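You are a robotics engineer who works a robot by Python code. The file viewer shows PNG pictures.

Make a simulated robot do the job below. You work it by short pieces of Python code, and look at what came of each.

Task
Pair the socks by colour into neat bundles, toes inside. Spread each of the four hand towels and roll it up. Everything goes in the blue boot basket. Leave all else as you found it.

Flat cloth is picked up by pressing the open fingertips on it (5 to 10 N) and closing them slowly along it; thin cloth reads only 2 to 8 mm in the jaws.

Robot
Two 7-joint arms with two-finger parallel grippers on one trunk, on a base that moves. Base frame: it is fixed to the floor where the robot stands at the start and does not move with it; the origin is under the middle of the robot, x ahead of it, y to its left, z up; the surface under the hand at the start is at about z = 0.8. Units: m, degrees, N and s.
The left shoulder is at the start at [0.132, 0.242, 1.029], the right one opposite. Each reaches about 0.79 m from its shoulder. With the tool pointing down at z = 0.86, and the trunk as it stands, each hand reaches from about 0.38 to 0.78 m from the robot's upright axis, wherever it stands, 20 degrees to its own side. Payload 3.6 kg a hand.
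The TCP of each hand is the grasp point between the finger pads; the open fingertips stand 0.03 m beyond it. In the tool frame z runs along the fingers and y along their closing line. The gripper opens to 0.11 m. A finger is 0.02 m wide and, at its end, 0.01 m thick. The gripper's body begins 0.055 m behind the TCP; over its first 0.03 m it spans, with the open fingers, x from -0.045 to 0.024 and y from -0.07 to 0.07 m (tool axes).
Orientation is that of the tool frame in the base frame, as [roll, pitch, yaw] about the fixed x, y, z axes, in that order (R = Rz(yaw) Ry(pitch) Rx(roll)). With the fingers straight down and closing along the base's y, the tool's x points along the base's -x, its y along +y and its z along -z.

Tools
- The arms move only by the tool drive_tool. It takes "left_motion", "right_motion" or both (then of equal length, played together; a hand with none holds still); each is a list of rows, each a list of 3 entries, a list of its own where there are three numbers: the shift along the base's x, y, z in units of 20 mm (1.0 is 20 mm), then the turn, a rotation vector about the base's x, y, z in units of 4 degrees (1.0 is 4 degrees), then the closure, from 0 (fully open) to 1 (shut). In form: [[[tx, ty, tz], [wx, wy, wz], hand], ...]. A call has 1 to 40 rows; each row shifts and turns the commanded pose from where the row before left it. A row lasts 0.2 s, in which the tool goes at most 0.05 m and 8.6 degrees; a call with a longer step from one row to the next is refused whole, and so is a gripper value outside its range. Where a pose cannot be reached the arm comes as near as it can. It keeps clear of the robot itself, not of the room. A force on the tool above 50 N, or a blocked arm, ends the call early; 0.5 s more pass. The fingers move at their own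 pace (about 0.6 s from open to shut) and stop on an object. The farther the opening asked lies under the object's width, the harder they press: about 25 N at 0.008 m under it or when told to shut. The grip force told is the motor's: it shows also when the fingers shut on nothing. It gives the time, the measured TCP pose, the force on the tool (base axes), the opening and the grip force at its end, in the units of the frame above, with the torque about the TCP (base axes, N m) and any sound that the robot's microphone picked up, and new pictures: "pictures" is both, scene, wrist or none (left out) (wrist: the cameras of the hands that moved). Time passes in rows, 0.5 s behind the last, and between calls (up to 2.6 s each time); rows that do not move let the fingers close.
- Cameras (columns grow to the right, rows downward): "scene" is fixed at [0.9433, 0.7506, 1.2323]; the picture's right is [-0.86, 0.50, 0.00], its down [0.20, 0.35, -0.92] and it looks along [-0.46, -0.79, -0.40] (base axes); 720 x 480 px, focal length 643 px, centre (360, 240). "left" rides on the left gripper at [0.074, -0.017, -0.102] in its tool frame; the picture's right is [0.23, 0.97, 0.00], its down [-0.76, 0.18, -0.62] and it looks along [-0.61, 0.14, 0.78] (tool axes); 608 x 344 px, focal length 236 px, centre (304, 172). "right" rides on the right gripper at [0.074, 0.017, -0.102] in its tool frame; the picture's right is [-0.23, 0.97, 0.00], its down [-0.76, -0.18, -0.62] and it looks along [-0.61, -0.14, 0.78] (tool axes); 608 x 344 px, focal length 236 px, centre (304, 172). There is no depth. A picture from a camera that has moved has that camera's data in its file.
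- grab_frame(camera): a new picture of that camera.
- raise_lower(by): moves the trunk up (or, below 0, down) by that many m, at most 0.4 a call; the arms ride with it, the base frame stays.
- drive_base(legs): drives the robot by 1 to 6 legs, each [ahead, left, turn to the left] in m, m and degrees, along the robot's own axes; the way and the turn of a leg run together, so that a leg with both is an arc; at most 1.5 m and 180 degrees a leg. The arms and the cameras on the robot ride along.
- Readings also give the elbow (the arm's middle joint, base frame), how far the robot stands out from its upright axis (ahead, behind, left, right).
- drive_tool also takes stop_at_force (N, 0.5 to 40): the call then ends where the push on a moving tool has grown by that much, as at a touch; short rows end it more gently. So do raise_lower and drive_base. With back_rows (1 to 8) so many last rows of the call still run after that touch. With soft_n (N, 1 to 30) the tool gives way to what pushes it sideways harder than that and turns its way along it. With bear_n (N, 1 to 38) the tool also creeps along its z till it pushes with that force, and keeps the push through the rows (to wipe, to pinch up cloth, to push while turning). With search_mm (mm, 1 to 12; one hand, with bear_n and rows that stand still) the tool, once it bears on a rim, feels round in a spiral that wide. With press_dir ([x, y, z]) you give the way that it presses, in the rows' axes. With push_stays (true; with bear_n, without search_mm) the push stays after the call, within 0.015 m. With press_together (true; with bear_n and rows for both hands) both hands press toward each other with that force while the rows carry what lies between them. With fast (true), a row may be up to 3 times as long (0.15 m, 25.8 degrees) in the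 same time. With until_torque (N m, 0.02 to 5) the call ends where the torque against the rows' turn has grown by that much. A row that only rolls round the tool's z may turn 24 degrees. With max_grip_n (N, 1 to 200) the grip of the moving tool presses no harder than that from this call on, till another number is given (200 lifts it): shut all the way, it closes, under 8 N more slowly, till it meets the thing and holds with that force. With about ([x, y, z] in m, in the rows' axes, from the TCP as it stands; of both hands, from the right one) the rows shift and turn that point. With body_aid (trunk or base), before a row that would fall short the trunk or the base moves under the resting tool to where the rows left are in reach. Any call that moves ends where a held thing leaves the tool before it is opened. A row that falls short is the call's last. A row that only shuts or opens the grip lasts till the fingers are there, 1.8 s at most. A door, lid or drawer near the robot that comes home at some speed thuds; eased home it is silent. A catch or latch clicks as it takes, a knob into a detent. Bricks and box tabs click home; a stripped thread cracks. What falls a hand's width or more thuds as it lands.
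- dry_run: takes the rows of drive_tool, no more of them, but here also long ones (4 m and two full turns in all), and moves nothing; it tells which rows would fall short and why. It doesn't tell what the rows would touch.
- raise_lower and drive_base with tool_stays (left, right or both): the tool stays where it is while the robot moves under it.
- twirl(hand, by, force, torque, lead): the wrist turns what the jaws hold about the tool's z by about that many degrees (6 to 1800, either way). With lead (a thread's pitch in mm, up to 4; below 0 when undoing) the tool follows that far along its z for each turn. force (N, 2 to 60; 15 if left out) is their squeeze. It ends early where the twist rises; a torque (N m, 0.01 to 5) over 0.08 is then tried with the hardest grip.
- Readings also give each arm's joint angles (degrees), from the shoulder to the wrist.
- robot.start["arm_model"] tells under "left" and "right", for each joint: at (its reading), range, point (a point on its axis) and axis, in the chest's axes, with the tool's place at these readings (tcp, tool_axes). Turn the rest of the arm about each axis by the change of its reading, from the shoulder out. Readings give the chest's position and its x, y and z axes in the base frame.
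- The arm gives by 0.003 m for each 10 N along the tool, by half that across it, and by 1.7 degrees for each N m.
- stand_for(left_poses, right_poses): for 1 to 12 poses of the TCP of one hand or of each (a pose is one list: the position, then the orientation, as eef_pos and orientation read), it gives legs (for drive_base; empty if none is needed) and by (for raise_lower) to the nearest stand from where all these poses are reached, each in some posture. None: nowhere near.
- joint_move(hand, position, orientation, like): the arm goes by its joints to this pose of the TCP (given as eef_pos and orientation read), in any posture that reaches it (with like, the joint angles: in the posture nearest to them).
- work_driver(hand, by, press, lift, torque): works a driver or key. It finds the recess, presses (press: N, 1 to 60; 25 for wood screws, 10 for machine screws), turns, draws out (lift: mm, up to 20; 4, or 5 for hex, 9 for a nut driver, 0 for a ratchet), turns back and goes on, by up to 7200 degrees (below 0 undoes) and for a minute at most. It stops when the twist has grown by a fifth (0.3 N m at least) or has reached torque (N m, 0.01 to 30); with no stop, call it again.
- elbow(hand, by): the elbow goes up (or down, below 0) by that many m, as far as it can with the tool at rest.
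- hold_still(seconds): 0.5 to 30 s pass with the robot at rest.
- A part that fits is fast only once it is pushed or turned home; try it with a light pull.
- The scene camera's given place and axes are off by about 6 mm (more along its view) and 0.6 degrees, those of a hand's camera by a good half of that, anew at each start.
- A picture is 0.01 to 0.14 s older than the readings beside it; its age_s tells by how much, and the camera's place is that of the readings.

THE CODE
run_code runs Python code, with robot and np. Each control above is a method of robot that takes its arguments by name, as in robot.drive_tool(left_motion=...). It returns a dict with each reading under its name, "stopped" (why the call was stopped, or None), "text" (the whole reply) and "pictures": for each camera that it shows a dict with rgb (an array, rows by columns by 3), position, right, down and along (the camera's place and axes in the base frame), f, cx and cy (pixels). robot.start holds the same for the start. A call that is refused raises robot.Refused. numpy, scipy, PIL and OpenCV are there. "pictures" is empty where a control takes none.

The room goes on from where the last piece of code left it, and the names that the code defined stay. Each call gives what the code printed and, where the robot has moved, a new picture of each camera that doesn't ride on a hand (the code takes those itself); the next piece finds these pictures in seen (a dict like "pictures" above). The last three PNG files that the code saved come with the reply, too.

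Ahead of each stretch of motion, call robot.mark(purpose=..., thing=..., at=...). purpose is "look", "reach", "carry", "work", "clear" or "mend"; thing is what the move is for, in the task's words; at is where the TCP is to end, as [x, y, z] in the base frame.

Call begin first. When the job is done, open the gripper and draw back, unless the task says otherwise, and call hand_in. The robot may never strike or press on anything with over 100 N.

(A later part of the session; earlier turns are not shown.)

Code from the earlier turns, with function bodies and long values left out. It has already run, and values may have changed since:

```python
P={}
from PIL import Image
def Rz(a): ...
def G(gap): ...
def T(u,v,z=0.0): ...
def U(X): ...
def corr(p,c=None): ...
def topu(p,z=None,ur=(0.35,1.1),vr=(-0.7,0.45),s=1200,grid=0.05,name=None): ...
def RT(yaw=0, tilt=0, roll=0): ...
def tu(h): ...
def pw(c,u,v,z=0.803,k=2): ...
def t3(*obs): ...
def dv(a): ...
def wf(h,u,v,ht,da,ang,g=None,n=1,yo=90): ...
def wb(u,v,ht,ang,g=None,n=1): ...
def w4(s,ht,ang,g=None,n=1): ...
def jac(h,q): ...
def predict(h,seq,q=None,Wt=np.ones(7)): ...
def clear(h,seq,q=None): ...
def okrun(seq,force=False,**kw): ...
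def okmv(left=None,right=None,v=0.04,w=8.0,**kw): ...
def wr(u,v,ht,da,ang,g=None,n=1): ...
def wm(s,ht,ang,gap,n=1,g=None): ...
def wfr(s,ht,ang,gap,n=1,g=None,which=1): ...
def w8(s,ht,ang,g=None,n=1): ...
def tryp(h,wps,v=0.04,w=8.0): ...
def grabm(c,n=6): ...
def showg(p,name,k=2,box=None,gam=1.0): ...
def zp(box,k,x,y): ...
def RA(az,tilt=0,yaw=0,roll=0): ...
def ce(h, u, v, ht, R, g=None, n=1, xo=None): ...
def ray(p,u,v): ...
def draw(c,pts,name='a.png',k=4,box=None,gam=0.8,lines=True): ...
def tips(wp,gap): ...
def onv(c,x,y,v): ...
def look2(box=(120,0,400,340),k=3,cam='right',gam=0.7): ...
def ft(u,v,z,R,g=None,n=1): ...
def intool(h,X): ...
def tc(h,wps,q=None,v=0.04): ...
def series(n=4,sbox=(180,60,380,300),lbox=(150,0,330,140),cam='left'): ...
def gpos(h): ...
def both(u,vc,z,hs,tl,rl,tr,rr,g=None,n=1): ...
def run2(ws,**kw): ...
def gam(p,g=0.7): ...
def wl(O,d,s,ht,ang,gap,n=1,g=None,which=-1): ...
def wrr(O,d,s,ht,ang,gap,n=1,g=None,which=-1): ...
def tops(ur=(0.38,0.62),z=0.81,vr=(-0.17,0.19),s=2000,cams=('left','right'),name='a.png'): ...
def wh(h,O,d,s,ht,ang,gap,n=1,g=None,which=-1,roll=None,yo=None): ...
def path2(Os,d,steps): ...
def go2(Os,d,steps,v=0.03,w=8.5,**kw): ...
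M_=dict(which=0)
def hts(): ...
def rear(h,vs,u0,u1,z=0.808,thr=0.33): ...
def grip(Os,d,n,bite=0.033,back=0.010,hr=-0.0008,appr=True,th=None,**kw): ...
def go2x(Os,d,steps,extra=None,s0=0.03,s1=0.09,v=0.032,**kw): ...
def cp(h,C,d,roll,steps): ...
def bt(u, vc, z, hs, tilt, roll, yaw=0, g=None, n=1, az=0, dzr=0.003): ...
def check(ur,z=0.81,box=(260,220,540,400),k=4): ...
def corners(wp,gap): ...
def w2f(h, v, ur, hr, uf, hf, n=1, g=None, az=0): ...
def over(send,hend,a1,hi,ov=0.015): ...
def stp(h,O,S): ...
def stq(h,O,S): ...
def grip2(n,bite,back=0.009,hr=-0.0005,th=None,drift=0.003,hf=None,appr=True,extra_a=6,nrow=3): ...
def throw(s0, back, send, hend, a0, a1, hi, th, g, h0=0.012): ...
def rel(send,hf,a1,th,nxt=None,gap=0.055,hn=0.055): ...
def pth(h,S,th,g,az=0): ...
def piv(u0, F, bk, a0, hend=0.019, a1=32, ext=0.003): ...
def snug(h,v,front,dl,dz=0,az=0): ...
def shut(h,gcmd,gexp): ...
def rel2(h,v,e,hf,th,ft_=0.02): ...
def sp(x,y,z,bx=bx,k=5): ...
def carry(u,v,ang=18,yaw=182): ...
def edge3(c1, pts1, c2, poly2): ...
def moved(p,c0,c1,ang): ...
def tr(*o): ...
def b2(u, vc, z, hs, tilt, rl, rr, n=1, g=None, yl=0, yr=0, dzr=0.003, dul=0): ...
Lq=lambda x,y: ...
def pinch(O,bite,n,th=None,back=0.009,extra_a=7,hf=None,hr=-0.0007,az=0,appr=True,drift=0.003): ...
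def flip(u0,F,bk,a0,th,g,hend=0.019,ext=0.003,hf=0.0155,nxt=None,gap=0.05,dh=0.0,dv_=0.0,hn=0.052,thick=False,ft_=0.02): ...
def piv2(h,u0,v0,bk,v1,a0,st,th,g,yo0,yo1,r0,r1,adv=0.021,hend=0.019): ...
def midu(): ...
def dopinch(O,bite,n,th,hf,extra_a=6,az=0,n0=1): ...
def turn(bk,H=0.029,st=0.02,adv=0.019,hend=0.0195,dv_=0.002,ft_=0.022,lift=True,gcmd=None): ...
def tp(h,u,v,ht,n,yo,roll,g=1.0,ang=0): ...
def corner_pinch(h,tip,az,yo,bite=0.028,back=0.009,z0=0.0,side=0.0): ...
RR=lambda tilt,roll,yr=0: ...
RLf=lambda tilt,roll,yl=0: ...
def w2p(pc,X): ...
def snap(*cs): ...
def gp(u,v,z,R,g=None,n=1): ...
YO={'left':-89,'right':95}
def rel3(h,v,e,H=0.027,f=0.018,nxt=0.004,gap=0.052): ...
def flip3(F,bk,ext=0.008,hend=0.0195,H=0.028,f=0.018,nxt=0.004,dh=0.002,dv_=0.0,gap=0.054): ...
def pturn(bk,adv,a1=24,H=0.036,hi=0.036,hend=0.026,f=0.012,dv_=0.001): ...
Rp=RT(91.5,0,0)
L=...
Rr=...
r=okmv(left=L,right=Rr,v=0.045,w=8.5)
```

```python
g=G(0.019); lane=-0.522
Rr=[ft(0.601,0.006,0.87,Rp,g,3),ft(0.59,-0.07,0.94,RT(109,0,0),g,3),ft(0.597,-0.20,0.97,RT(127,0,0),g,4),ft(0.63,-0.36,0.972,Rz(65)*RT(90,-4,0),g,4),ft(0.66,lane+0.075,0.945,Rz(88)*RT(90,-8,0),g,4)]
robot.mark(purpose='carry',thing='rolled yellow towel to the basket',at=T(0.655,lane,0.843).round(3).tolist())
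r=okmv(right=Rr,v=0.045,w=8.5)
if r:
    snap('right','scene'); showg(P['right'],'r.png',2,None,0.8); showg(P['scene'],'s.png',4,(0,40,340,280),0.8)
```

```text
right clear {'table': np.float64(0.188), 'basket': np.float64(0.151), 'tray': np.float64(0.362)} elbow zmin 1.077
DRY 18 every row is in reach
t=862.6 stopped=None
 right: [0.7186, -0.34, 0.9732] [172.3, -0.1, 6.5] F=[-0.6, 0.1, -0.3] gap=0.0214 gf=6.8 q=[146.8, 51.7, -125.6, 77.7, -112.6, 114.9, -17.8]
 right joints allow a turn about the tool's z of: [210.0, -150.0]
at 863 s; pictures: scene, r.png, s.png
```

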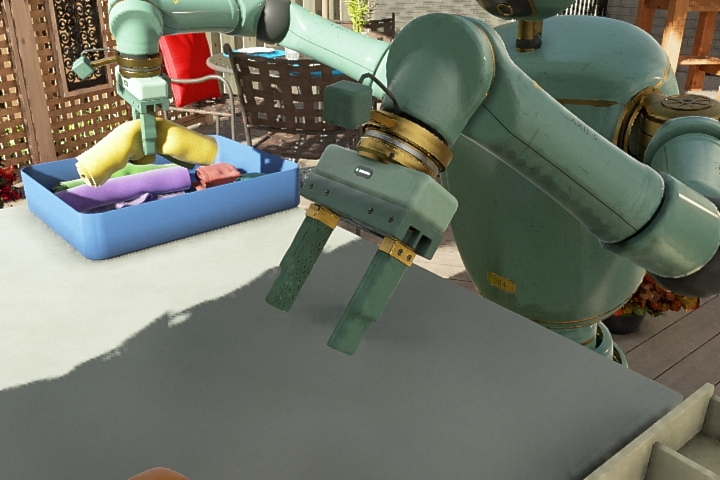

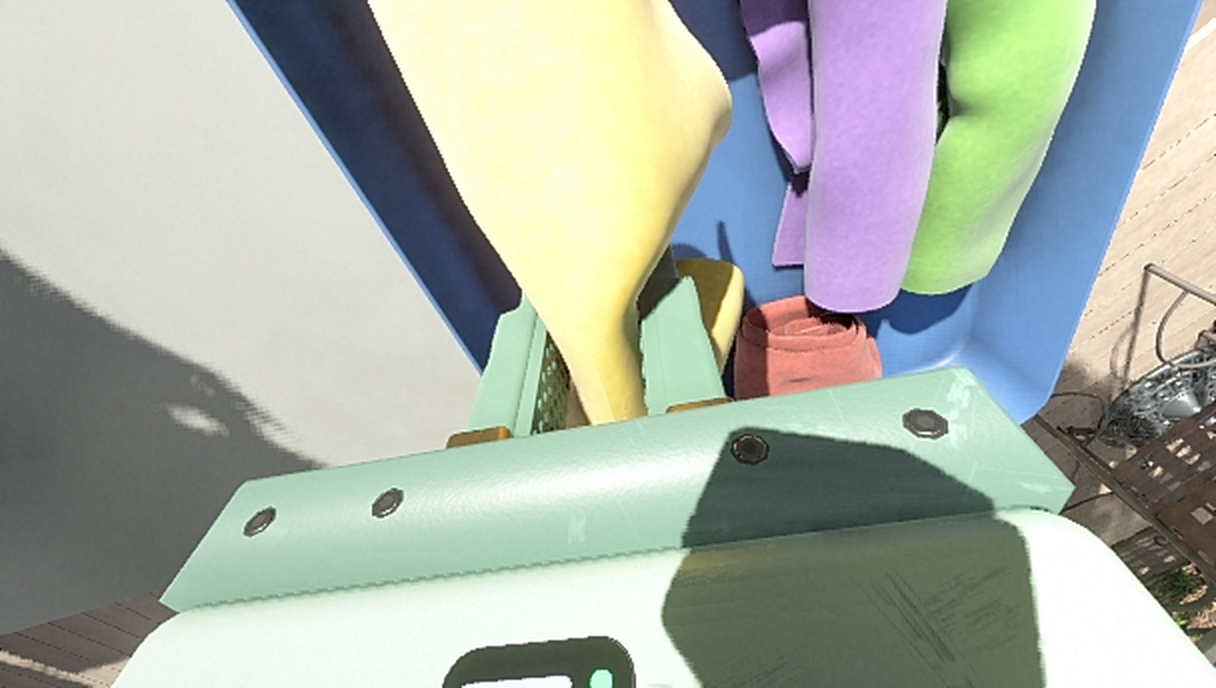

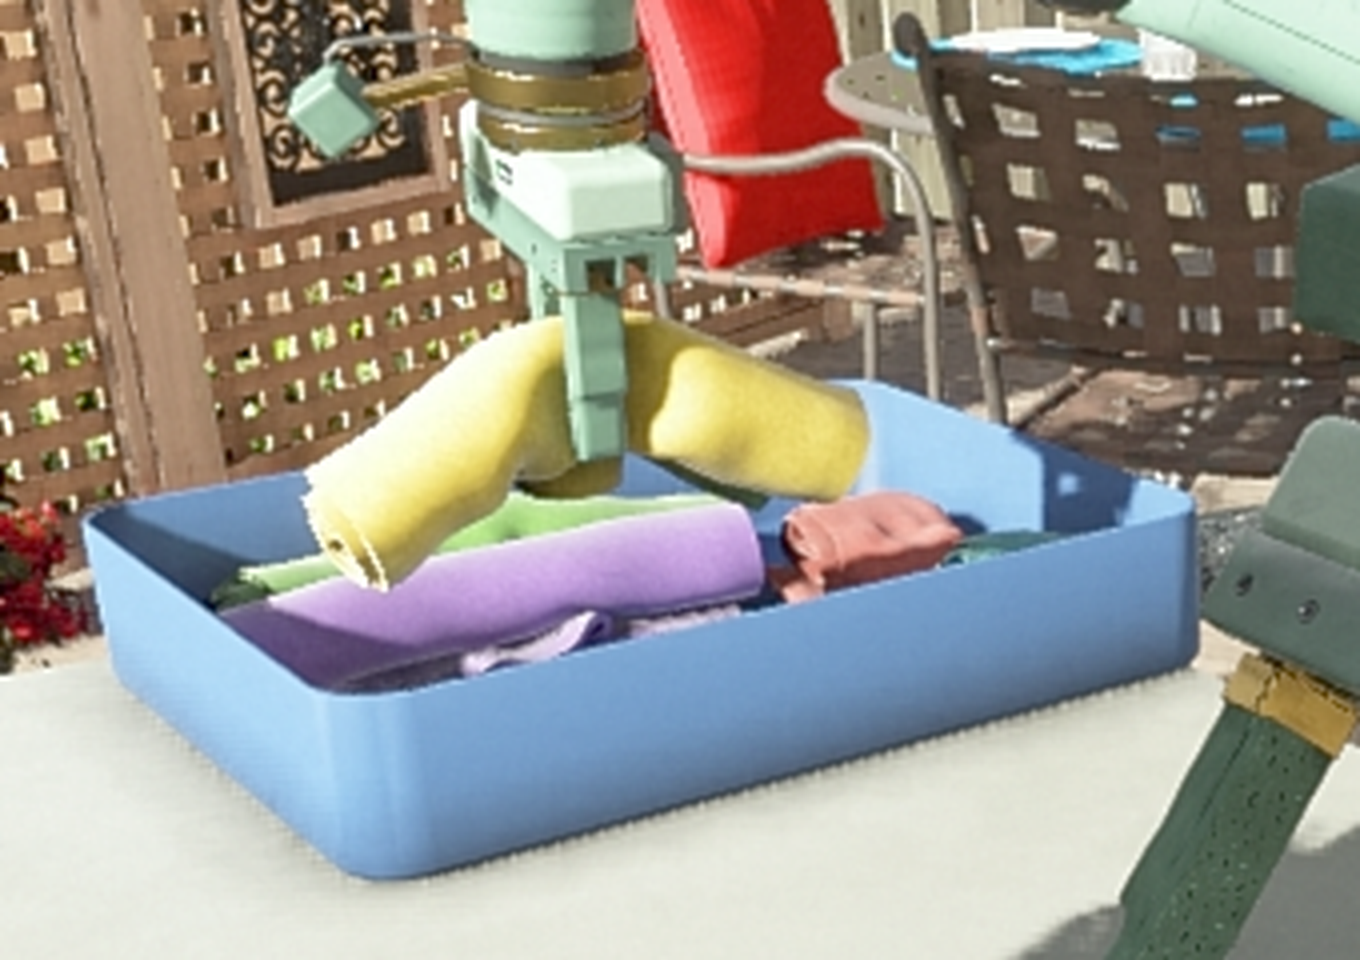

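```python
tops((0.42,0.85),0.82,(-0.74,-0.34),2000,cams=('right',))
for nm,(x,y,z) in {'purple near end':(850,310,0.83),'purple left':(808,200,0.83),'purple left far':(808,10,0.83),'tail':(772,265,0.81),'tail2':(742,10,0.81),'red':(745,310,0.835),'red2':(800,297,0.84)}.items(): print(nm,pw('right',x,y,z).round(3))
print(onv('scene',310/4,40+480/4,-0.445),onv('scene',385/4,40+588/4,-0.445),onv('scene',868/4,40+400/4,-0.445),onv('scene',835/4,40+498/4,-0.445), onv('scene',598/4,40+458/4,-0.43))
```

```text
purple near end [ 0.516 -0.592  0.83 ]
purple left [ 0.603 -0.564  0.83 ]
purple left far [ 0.692 -0.565  0.83 ]
tail [ 0.555 -0.55   0.81 ]
tail2 [ 0.698 -0.543  0.81 ]
red [ 0.546 -0.521  0.835]
red2 [ 0.547 -0.554  0.84 ]
[ 0.772 -0.445  0.943] [ 0.75  -0.445  0.893] [ 0.528 -0.445  0.936] [ 0.548 -0.445  0.894] [ 0.66  -0.43   0.936]
at 863 s; pictures: a.png
```

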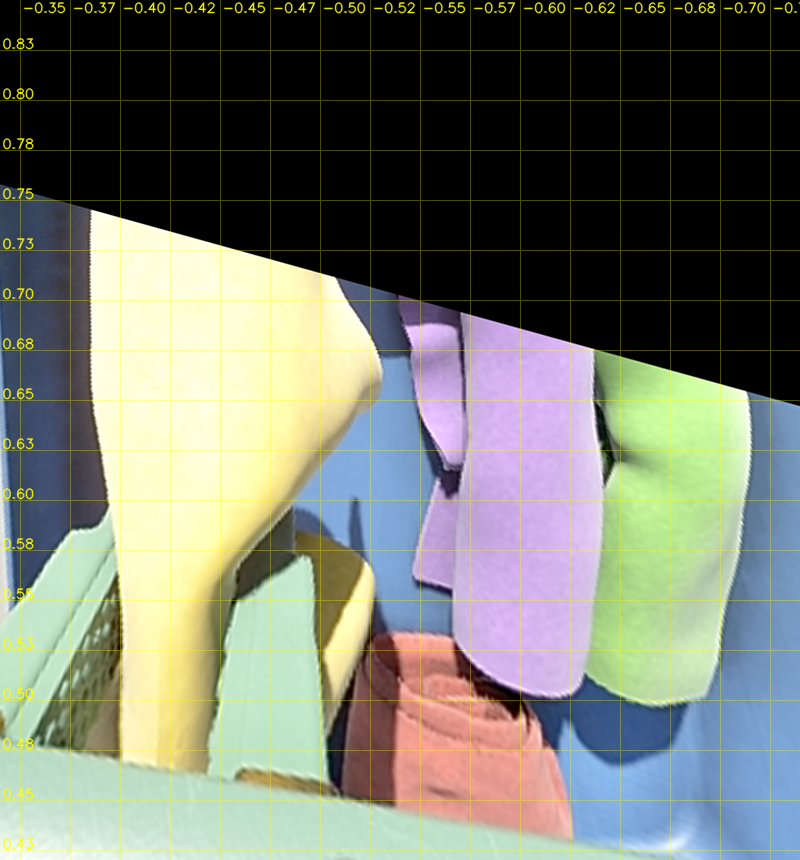

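```python
Rb=Rz(90)*RT(90,-8,0); lane=-0.521
Rr=[ft(0.669,lane+0.052,0.90,Rb,g,3),ft(0.670,lane+0.026,0.862,Rb,g,3),ft(0.669,lane+0.008,0.835,Rb,g,2),ft(0.667,lane,0.815,Rb,g,3)]
r=okmv(right=Rr,v=0.045,w=8.5)
if r:
    snap('right','scene'); showg(P['right'],'r.png',2,None,1.0); showg(P['scene'],'s.png',4,(0,40,340,280),0.9)
```

```text
right clear {'table': np.float64(0.173), 'basket': np.float64(0.098), 'tray': np.float64(0.634)} elbow zmin 1.08
DRY 11 every row is in reach
t=866.4 stopped=None
 right: [0.7372, -0.4104, 0.8459] [172.1, 0.0, 8.6] F=[-0.8, 0.3, 2.5] gap=0.0214 gf=6.4 q=[129.7, 57.7, -123.5, 71.4, -111.5, 96.8, -19.4]
 right joints allow a turn about the tool's z of: [200.0, -150.0]
at 866 s; pictures: scene, r.png, s.png
```

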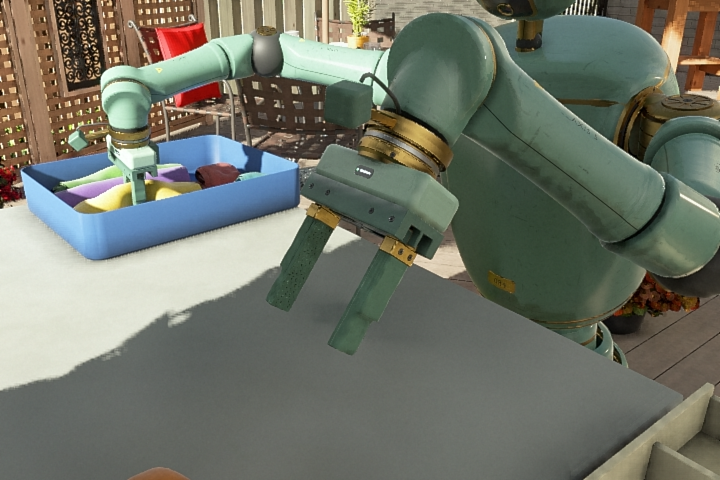

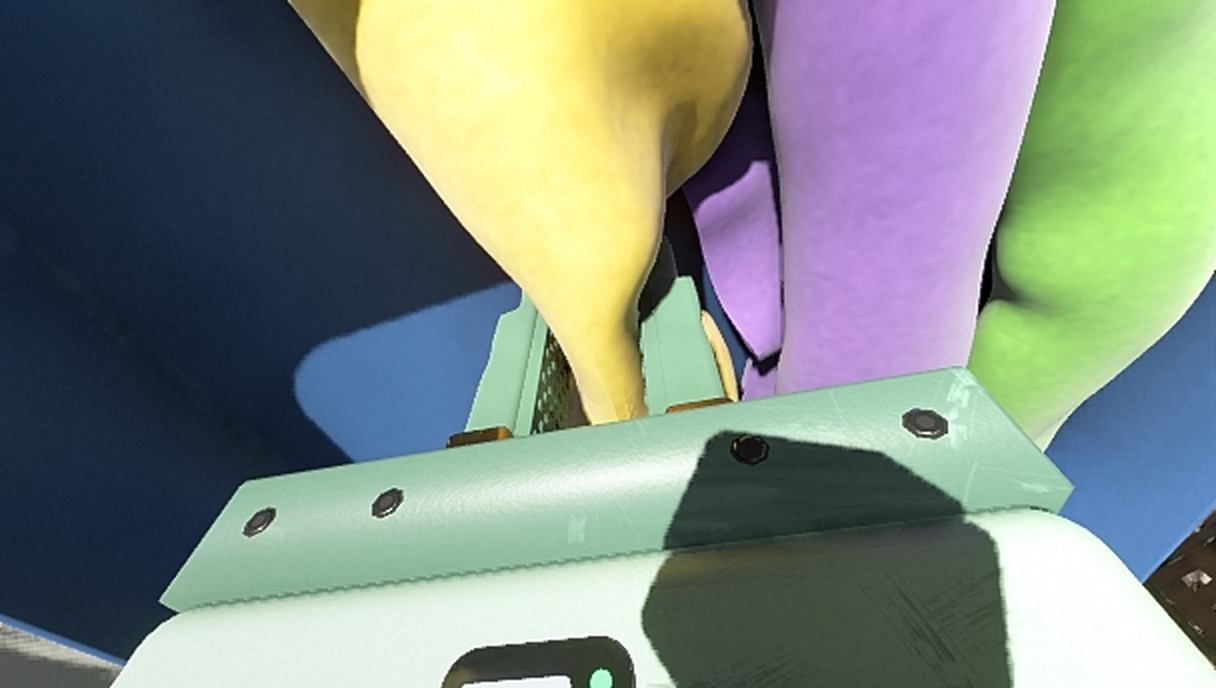

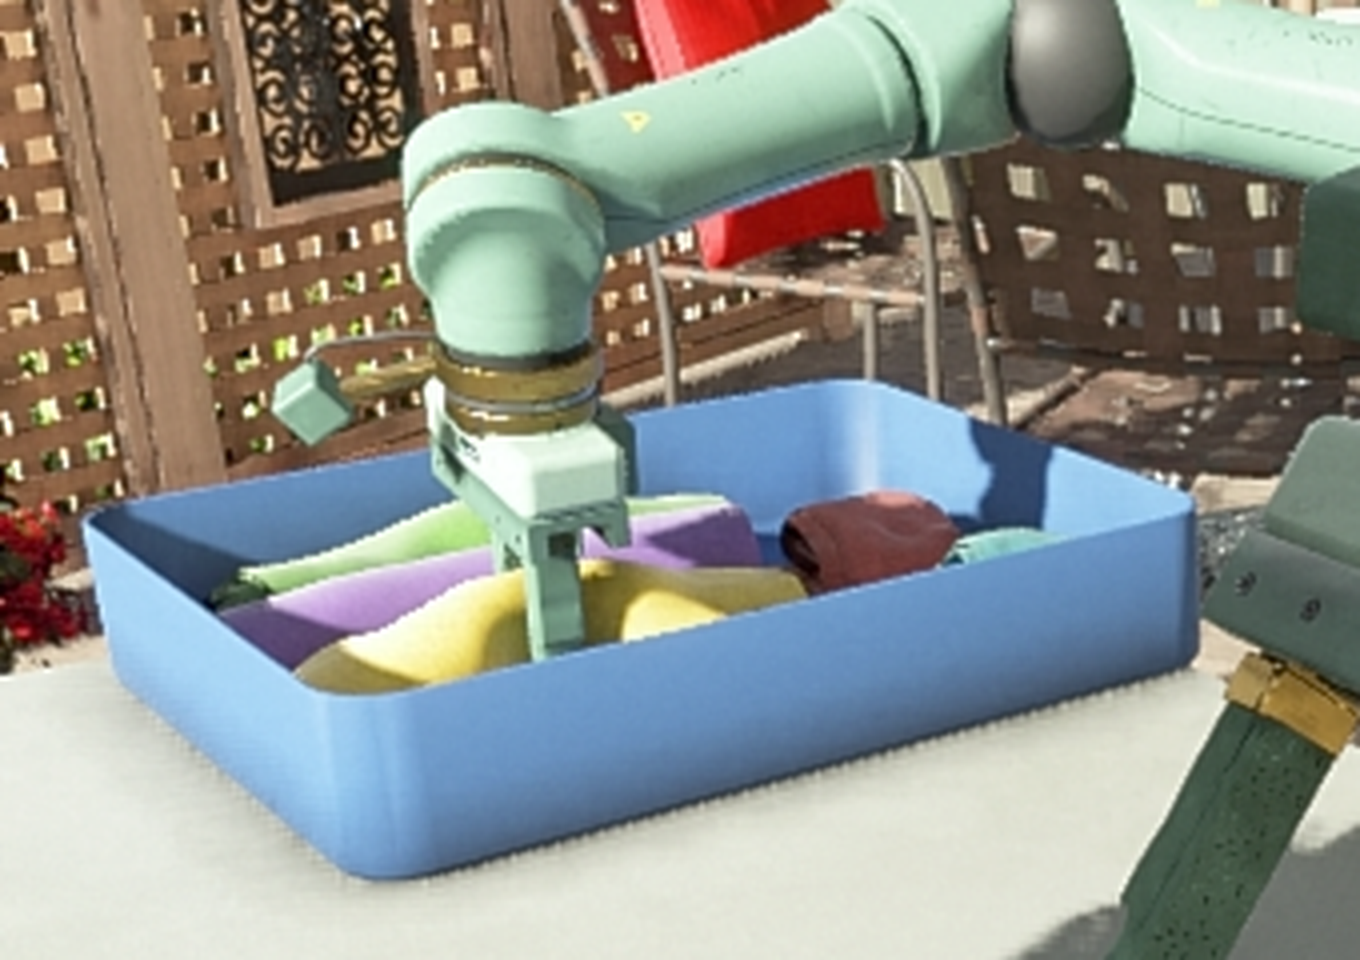

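```python
Rr=[ft(0.667,lane+0.003,0.815,Rb,G(0.056),3),ft(0.667,lane+0.008,0.87,Rb,G(0.06),3),ft(0.67,lane+0.04,0.975,Rz(90)*RT(90,-6,6),G(0.06),4)]
robot.mark(purpose='clear',thing='rolled yellow towel',at=Rr[-1][0].round(3).tolist())
r=okmv(right=Rr,v=0.045,w=8.5)
if r:
    snap('right','scene','left'); showg(P['right'],'r.png',2,None,1.0); showg(P['scene'],'s.png',4,(0,100,340,280),0.9); showg(P['left'],'l.png',6,(220,0,390,140),0.8)
```

```text
right clear {'table': np.float64(0.173), 'basket': np.float64(0.098), 'tray': np.float64(0.634)} elbow zmin 1.079
DRY 10 every row is in reach
t=868.8 stopped=None
 right: [0.7375, -0.3723, 1.0034] [173.8, 6.0, 8.8] F=[-0.7, 0.1, -0.4] gap=0.0586 gf=0.1 q=[144.1, 44.5, -126.8, 56.8, -115.1, 127.3, -41.6]
 right joints allow a turn about the tool's z of: [230.0, -130.0]
at 869 s; pictures: scene, r.png, s.png, l.png
```

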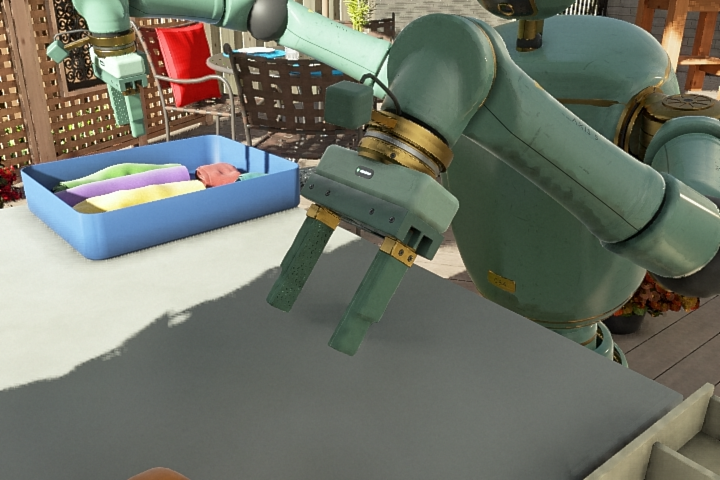

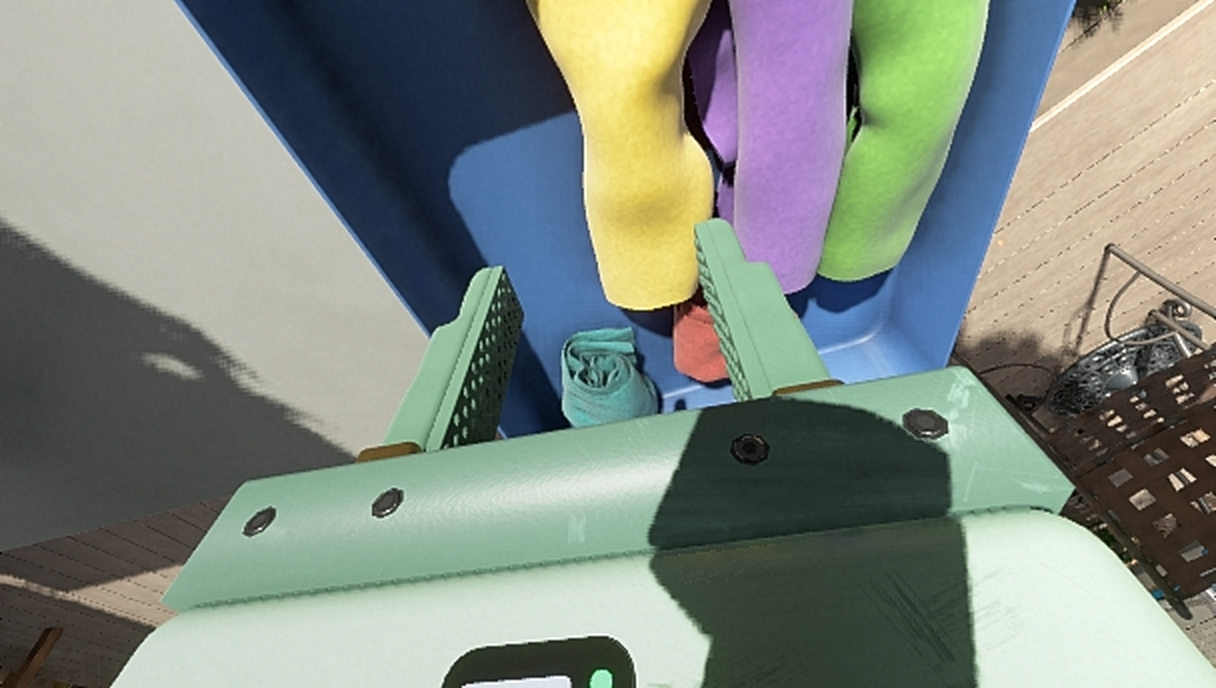

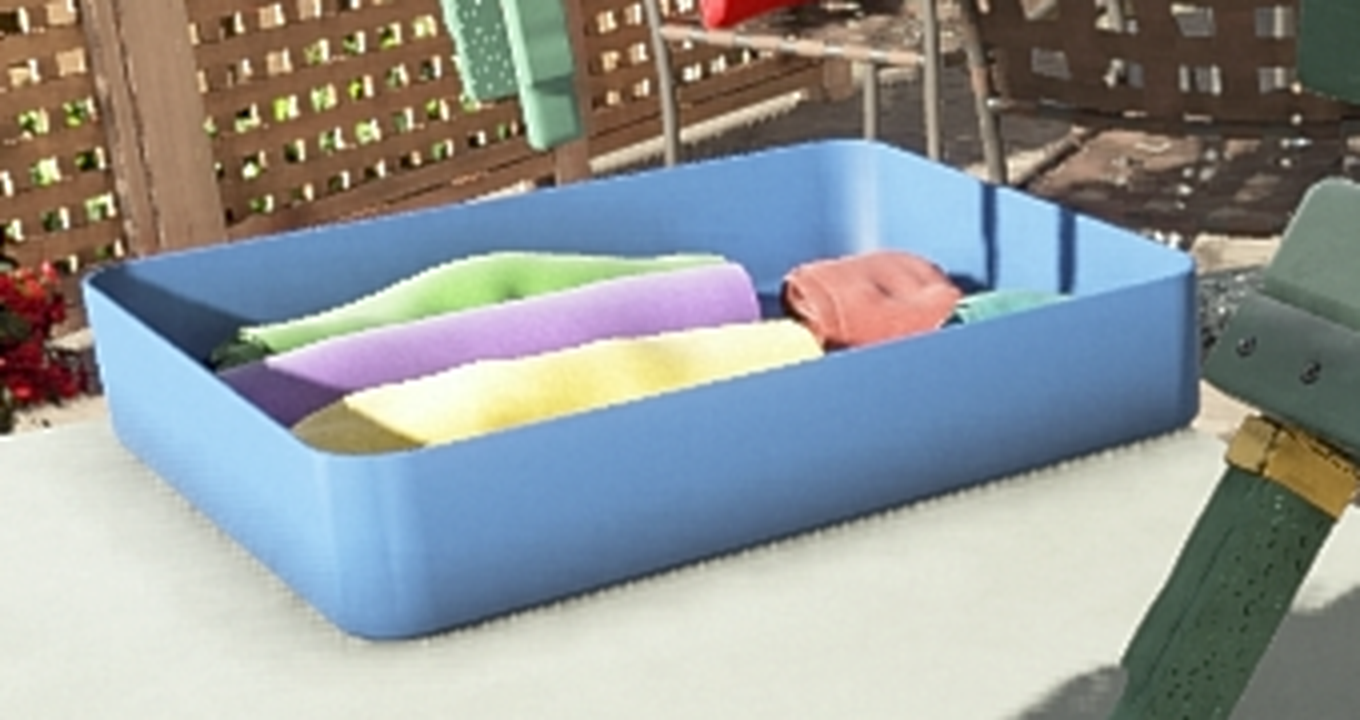

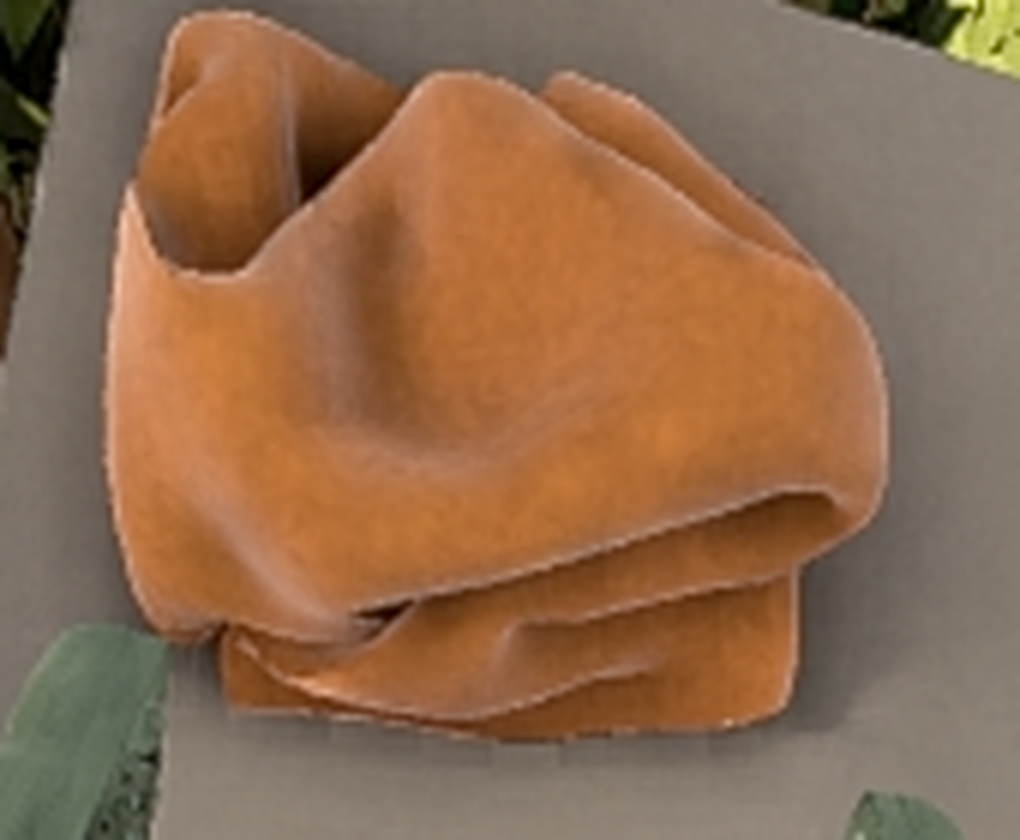

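```python
P['l0']=P['left']
for z in (0.84,0.86,0.88): print(z,[pw('left',220+x/6,y/6,z,k=1).round(3).tolist() for x,y in ((135,185),(880,440),(400,600),(450,80))])
pcs=corr(P['scene']); o=U(pcs['position']); d=U(ray(pcs,160,467)); print([(o+d*(v-o[1])/d[1]).round(3).tolist() for v in (0.18,0.2,0.22,0.25)])
L=[ft(0.85,0.25,0.96,RT(-180,41,0),G(0.068),4),ft(0.865,0.245,0.935,RT(-180,43,0),G(0.068),4)]
Rr=[ft(0.65,-0.38,0.985,RT(150,0,4),G(0.05),4),ft(0.62,-0.29,0.98,RT(120,0,2),G(0.04),4)]
robot.mark(purpose='reach',thing='orange towel',at=L[-1][0].round(3).tolist())
r=okmv(left=L,right=Rr,v=0.045,w=8.5)
if r:
    snap('right','scene','left'); showg(P['left'],'l.png',4,(180,0,440,200),0.8); showg(P['right'],'r.png',2,None,1.0)
```

```text
0.84 [[0.956, 0.33, 0.84], [0.94, 0.17, 0.84], [0.885, 0.265, 0.84], [0.992, 0.272, 0.84]]
0.86 [[0.945, 0.326, 0.86], [0.93, 0.177, 0.86], [0.879, 0.266, 0.86], [0.979, 0.272, 0.86]]
0.88 [[0.934, 0.322, 0.88], [0.921, 0.183, 0.88], [0.873, 0.266, 0.88], [0.966, 0.272, 0.88]]
[[0.913, 0.18, 0.85], [0.919, 0.2, 0.868], [0.926, 0.22, 0.886], [0.935, 0.25, 0.913]]
left clear {'table': np.float64(0.111), 'basket': np.float64(0.583), 'tray': np.float64(0.053)} elbow zmin 0.971
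right clear {'table': np.float64(0.234), 'basket': np.float64(0.161), 'tray': np.float64(0.635)} elbow zmin 1.136
DRY 8 every row is in reach
t=871.2 stopped=None
 left: [0.7978, 0.3691, 0.9573] [179.8, -43.1, 8.7] F=[-0.1, -0.2, -0.6] gap=0.067 gf=0.1 q=[92.9, 30.1, -47.3, 74.6, 72.3, -97.0, -121.2]
 right: [0.6558, -0.1942, 1.0097] [-178.9, 1.7, -51.5] F=[-0.3, -0.1, 0.3] gap=0.0395 gf=0.1 q=[138.4, 49.6, -100.5, 94.0, -111.6, 123.8, 61.4]
 left joints allow a turn about the tool's z of: [50.0, -350.0] | right joints allow a turn about the tool's z of: [130.0, -230.0]
at 871 s; pictures: scene, l.png, r.png
```

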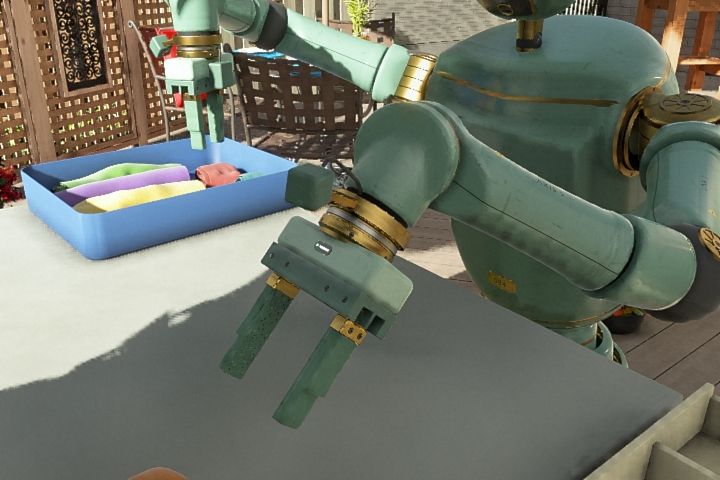

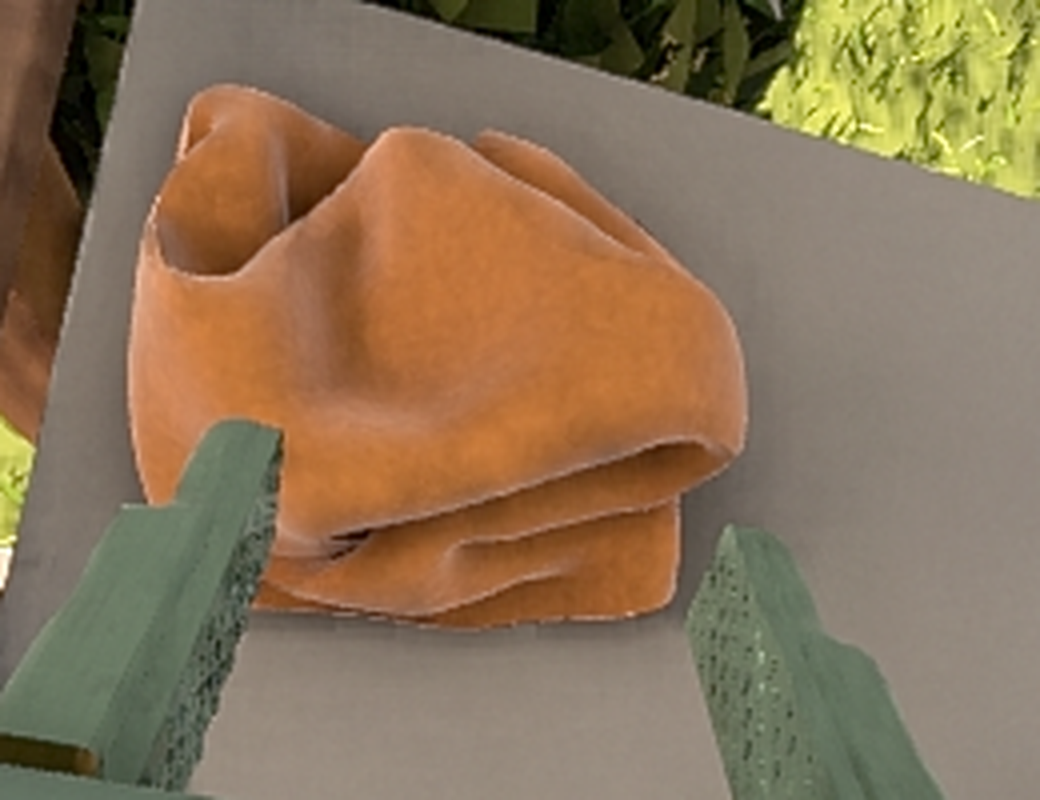

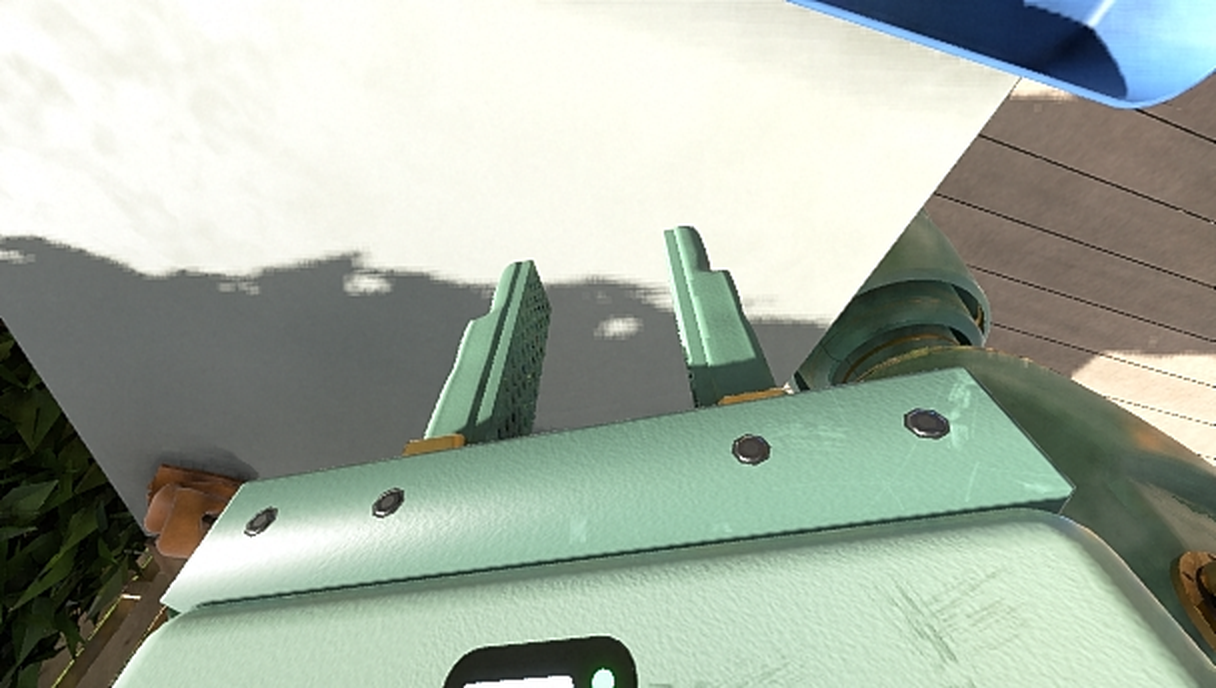

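```python
pairs={'cuspL':((133,183),(153,205)),'notch':((240,275),(232,275)),'peak':((450,72),(410,128)),'foldend':((815,490),(690,440)),'slot':((412,602),(372,533)),'bottomcorner':((790,705),(672,598)),'farR':((565,73),(487,131)),'mid':((520,625),(462,545))}
for k,(a,b) in pairs.items(): print(k,t3(('l0',220+a[0]/6,a[1]/6),('left',180+b[0]/4,b[1]/4)))
showg(P['right'],'r.png',8,(50,210,160,300),0.8)
Image.fromarray(topu(gam(P['left']),0.86,(0.84,1.03),(0.14,0.37),4000,0.02)).save('a.png')
```

```text
cuspL (array([0.948 , 0.3277, 0.8546]), np.float64(0.0001))
notch (array([0.9247, 0.3027, 0.8764]), np.float64(0.0002))
peak (array([1.006 , 0.2727, 0.8218]), np.float64(0.0))
foldend (array([0.9307, 0.1792, 0.828 ]), np.float64(0.0011))
slot (array([0.8721, 0.264 , 0.8844]), np.float64(0.0001))
bottomcorner (array([0.8898, 0.1698, 0.8035]), np.float64(0.0012))
farR (array([0.9866, 0.2515, 0.8571]), np.float64(0.0014))
mid (array([0.878 , 0.2429, 0.8645]), np.float64(0.0004))
at 871 s; pictures: r.png, a.png
```

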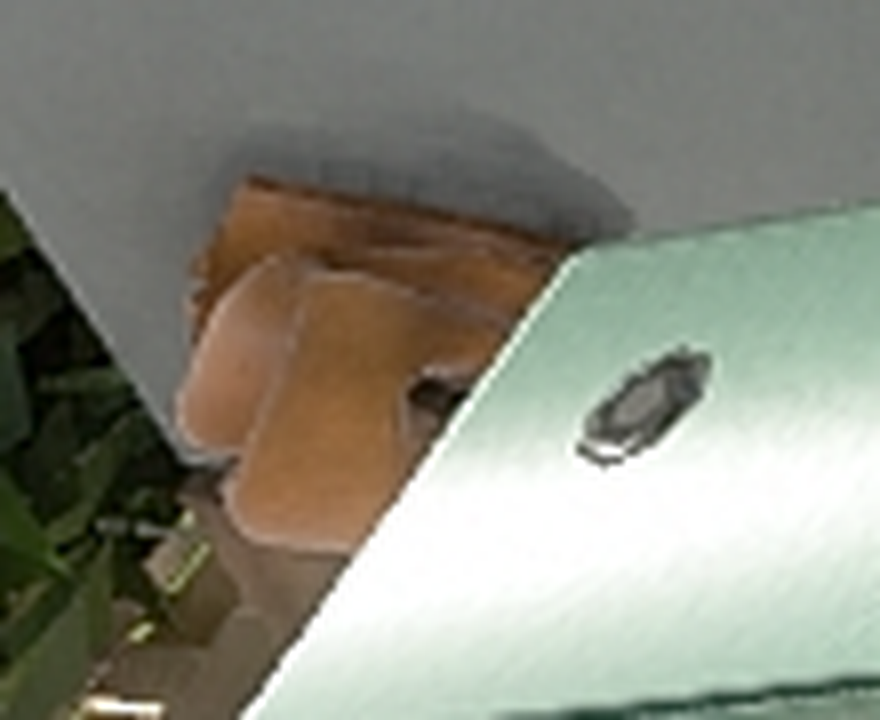

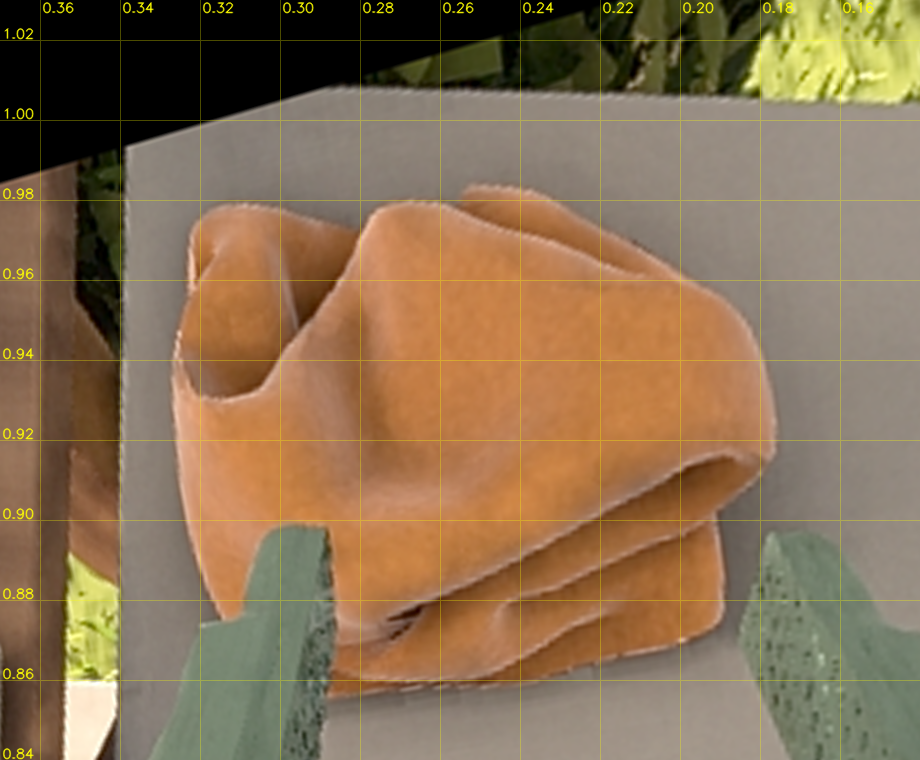

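```python
Ro=RT(-180,44,0)
L=[ft(0.905,0.21,0.892,Ro,G(0.068),3),ft(0.938,0.207,0.847,Ro,G(0.068),4),ft(0.938,0.211,0.847,Ro,G(0.02),3),ft(0.938,0.212,0.848,Ro,1.0,2)]
robot.mark(purpose='reach',thing='orange towel',at=L[-1][0].round(3).tolist())
r=okmv(left=L,v=0.04,w=8.5)
if r:
    snap('scene','left'); showg(P['left'],'l.png',2,None,0.8)
```

```text
left clear {'table': np.float64(0.104), 'basket': np.float64(0.531), 'tray': np.float64(0.053)} elbow zmin 0.964
DRY 12 every row is in reach
t=874.7 stopped=None
 left: [0.8752, 0.347, 0.8703] [179.8, -43.8, 8.8] F=[0.1, -0.4, -0.7] gap=0.0103 gf=23.4 q=[94.0, 14.9, -51.6, 42.7, 58.4, -70.7, -137.9]
 left joints allow a turn about the tool's z of: [30.0, -350.0]
at 875 s; pictures: scene, l.png
```

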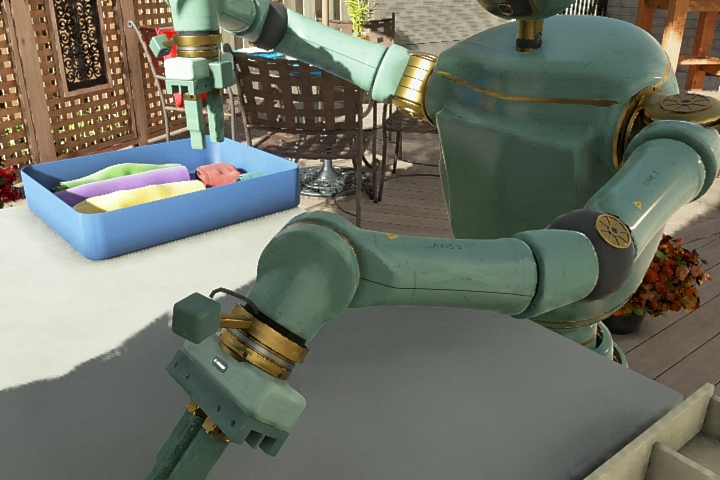

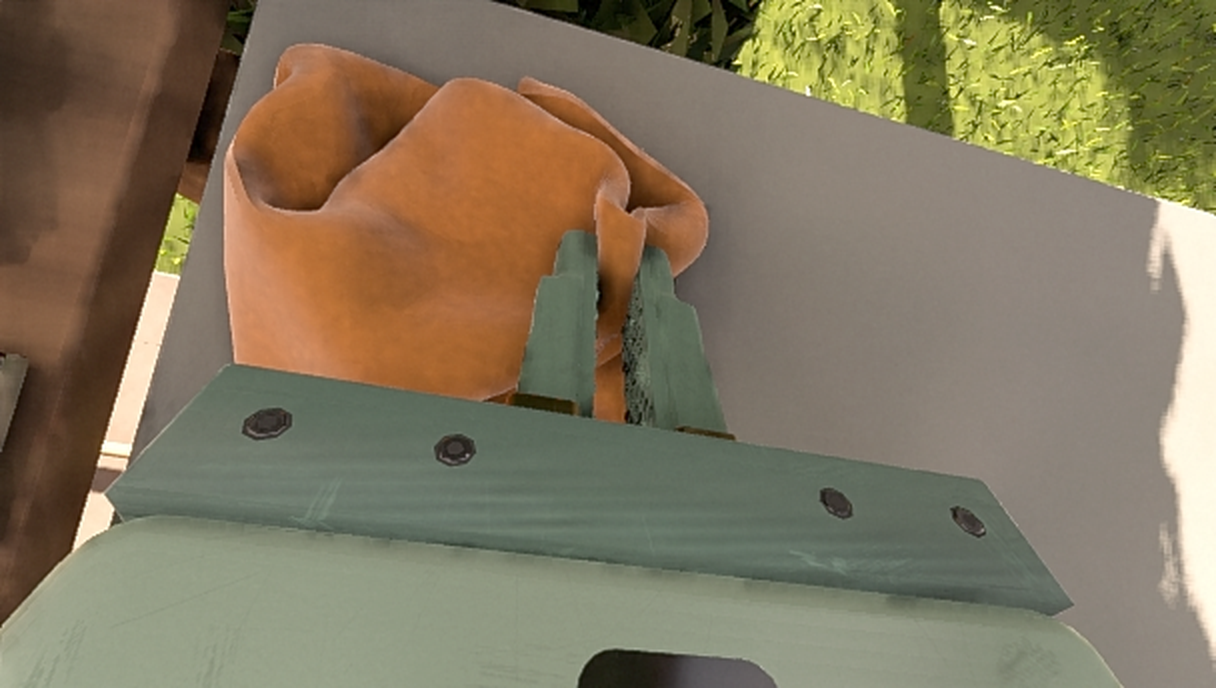

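```python
L=[ft(0.915,0.195,0.915,RT(-180,48,0),1.0,3),ft(0.85,0.14,1.04,RT(-180,56,0),1.0,3),ft(0.75,0.07,1.17,RT(-180,65,0),1.0,3),ft(0.69,0.03,1.235,RT(-180,70,0),1.0,3)]
robot.mark(purpose='work',thing='orange towel: lift it so it unfolds',at=L[-1][0].round(3).tolist())
r=okmv(left=L,v=0.045,w=8.5)
if r:
    snap('scene','left','right'); showg(P['scene'],'s.png',2,(100,0,500,480),0.8); showg(P['right'],'r.png',2,None,0.8)
```

```text
left clear {'table': np.float64(0.107), 'basket': np.float64(0.523), 'tray': np.float64(0.073)} elbow zmin 0.967
DRY 14 every row is in reach
t=878.0 stopped=None
 left: [0.6506, 0.1288, 1.2455] [179.9, -70.1, 8.7] F=[-0.3, -0.2, -1.4] gap=0.0101 gf=23.6 q=[125.1, 9.5, -52.7, 96.2, 91.5, -142.4, -66.2]
 left joints allow a turn about the tool's z of: [100.0, -240.0]
at 878 s; pictures: scene, s.png, r.png
```

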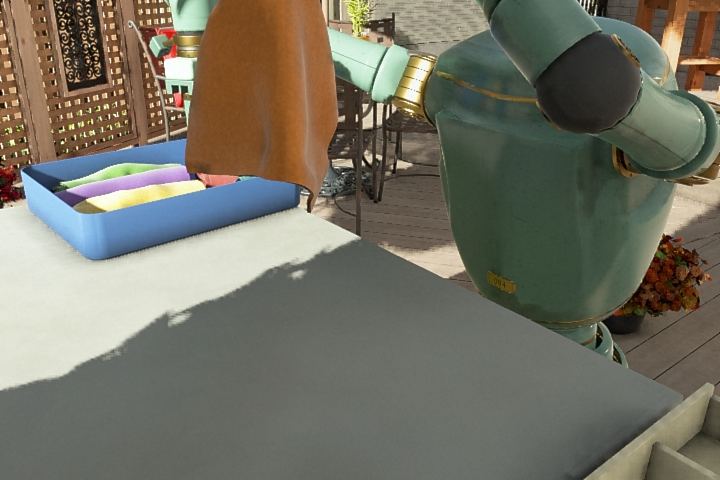

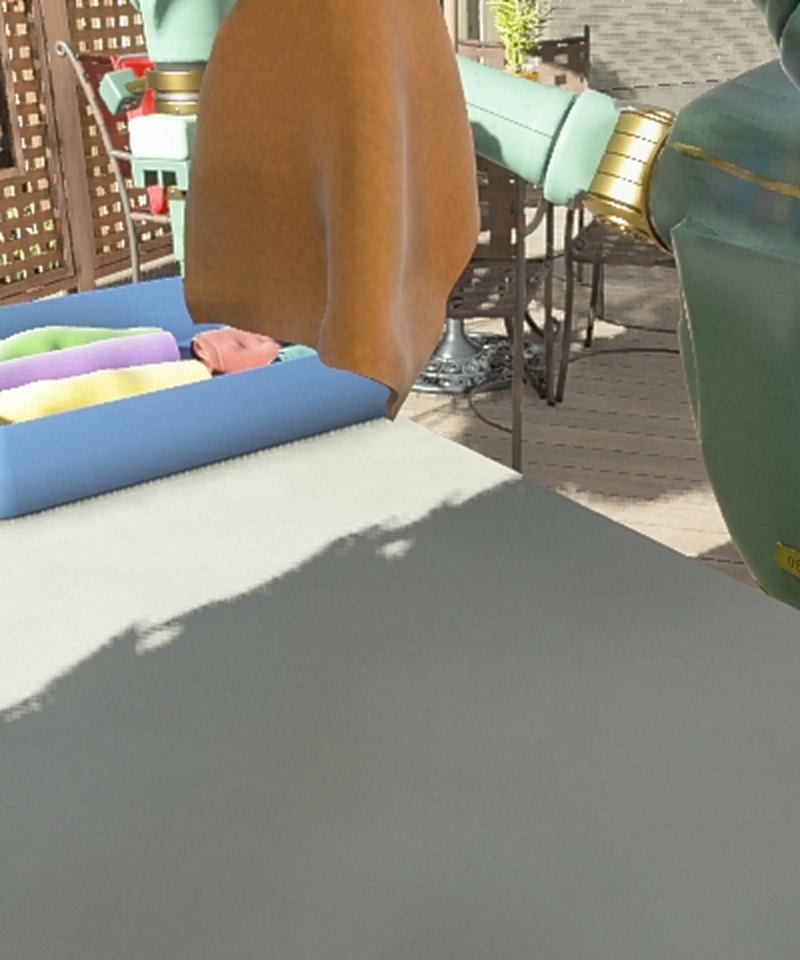

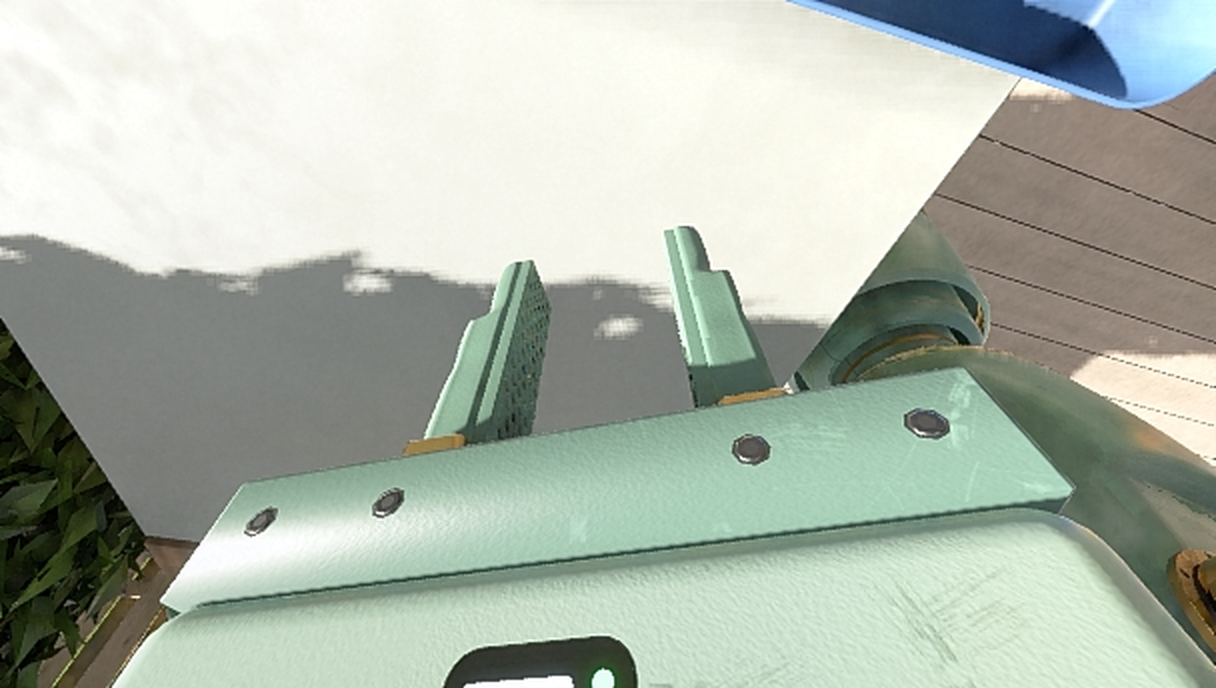

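```python
showg(P['scene'],'s.png',5,(160,0,360,230),0.6); showg(P['left'],'l.png',2,None,0.8)
for v in (0.0,0.04,0.08): print(v,onv('scene',310,211,v),onv('scene',187,168,v),onv('scene',336,125,v))
```

```text
0.0 [0.633 0.    0.956] [0.784 0.    1.039] [0.592 0.    1.056]
0.04 [0.661 0.04  0.975] [0.801 0.04  1.052] [0.623 0.04  1.068]
0.08 [0.688 0.08  0.993] [0.819 0.08  1.065] [0.653 0.08  1.079]
at 878 s; pictures: s.png, l.png
```

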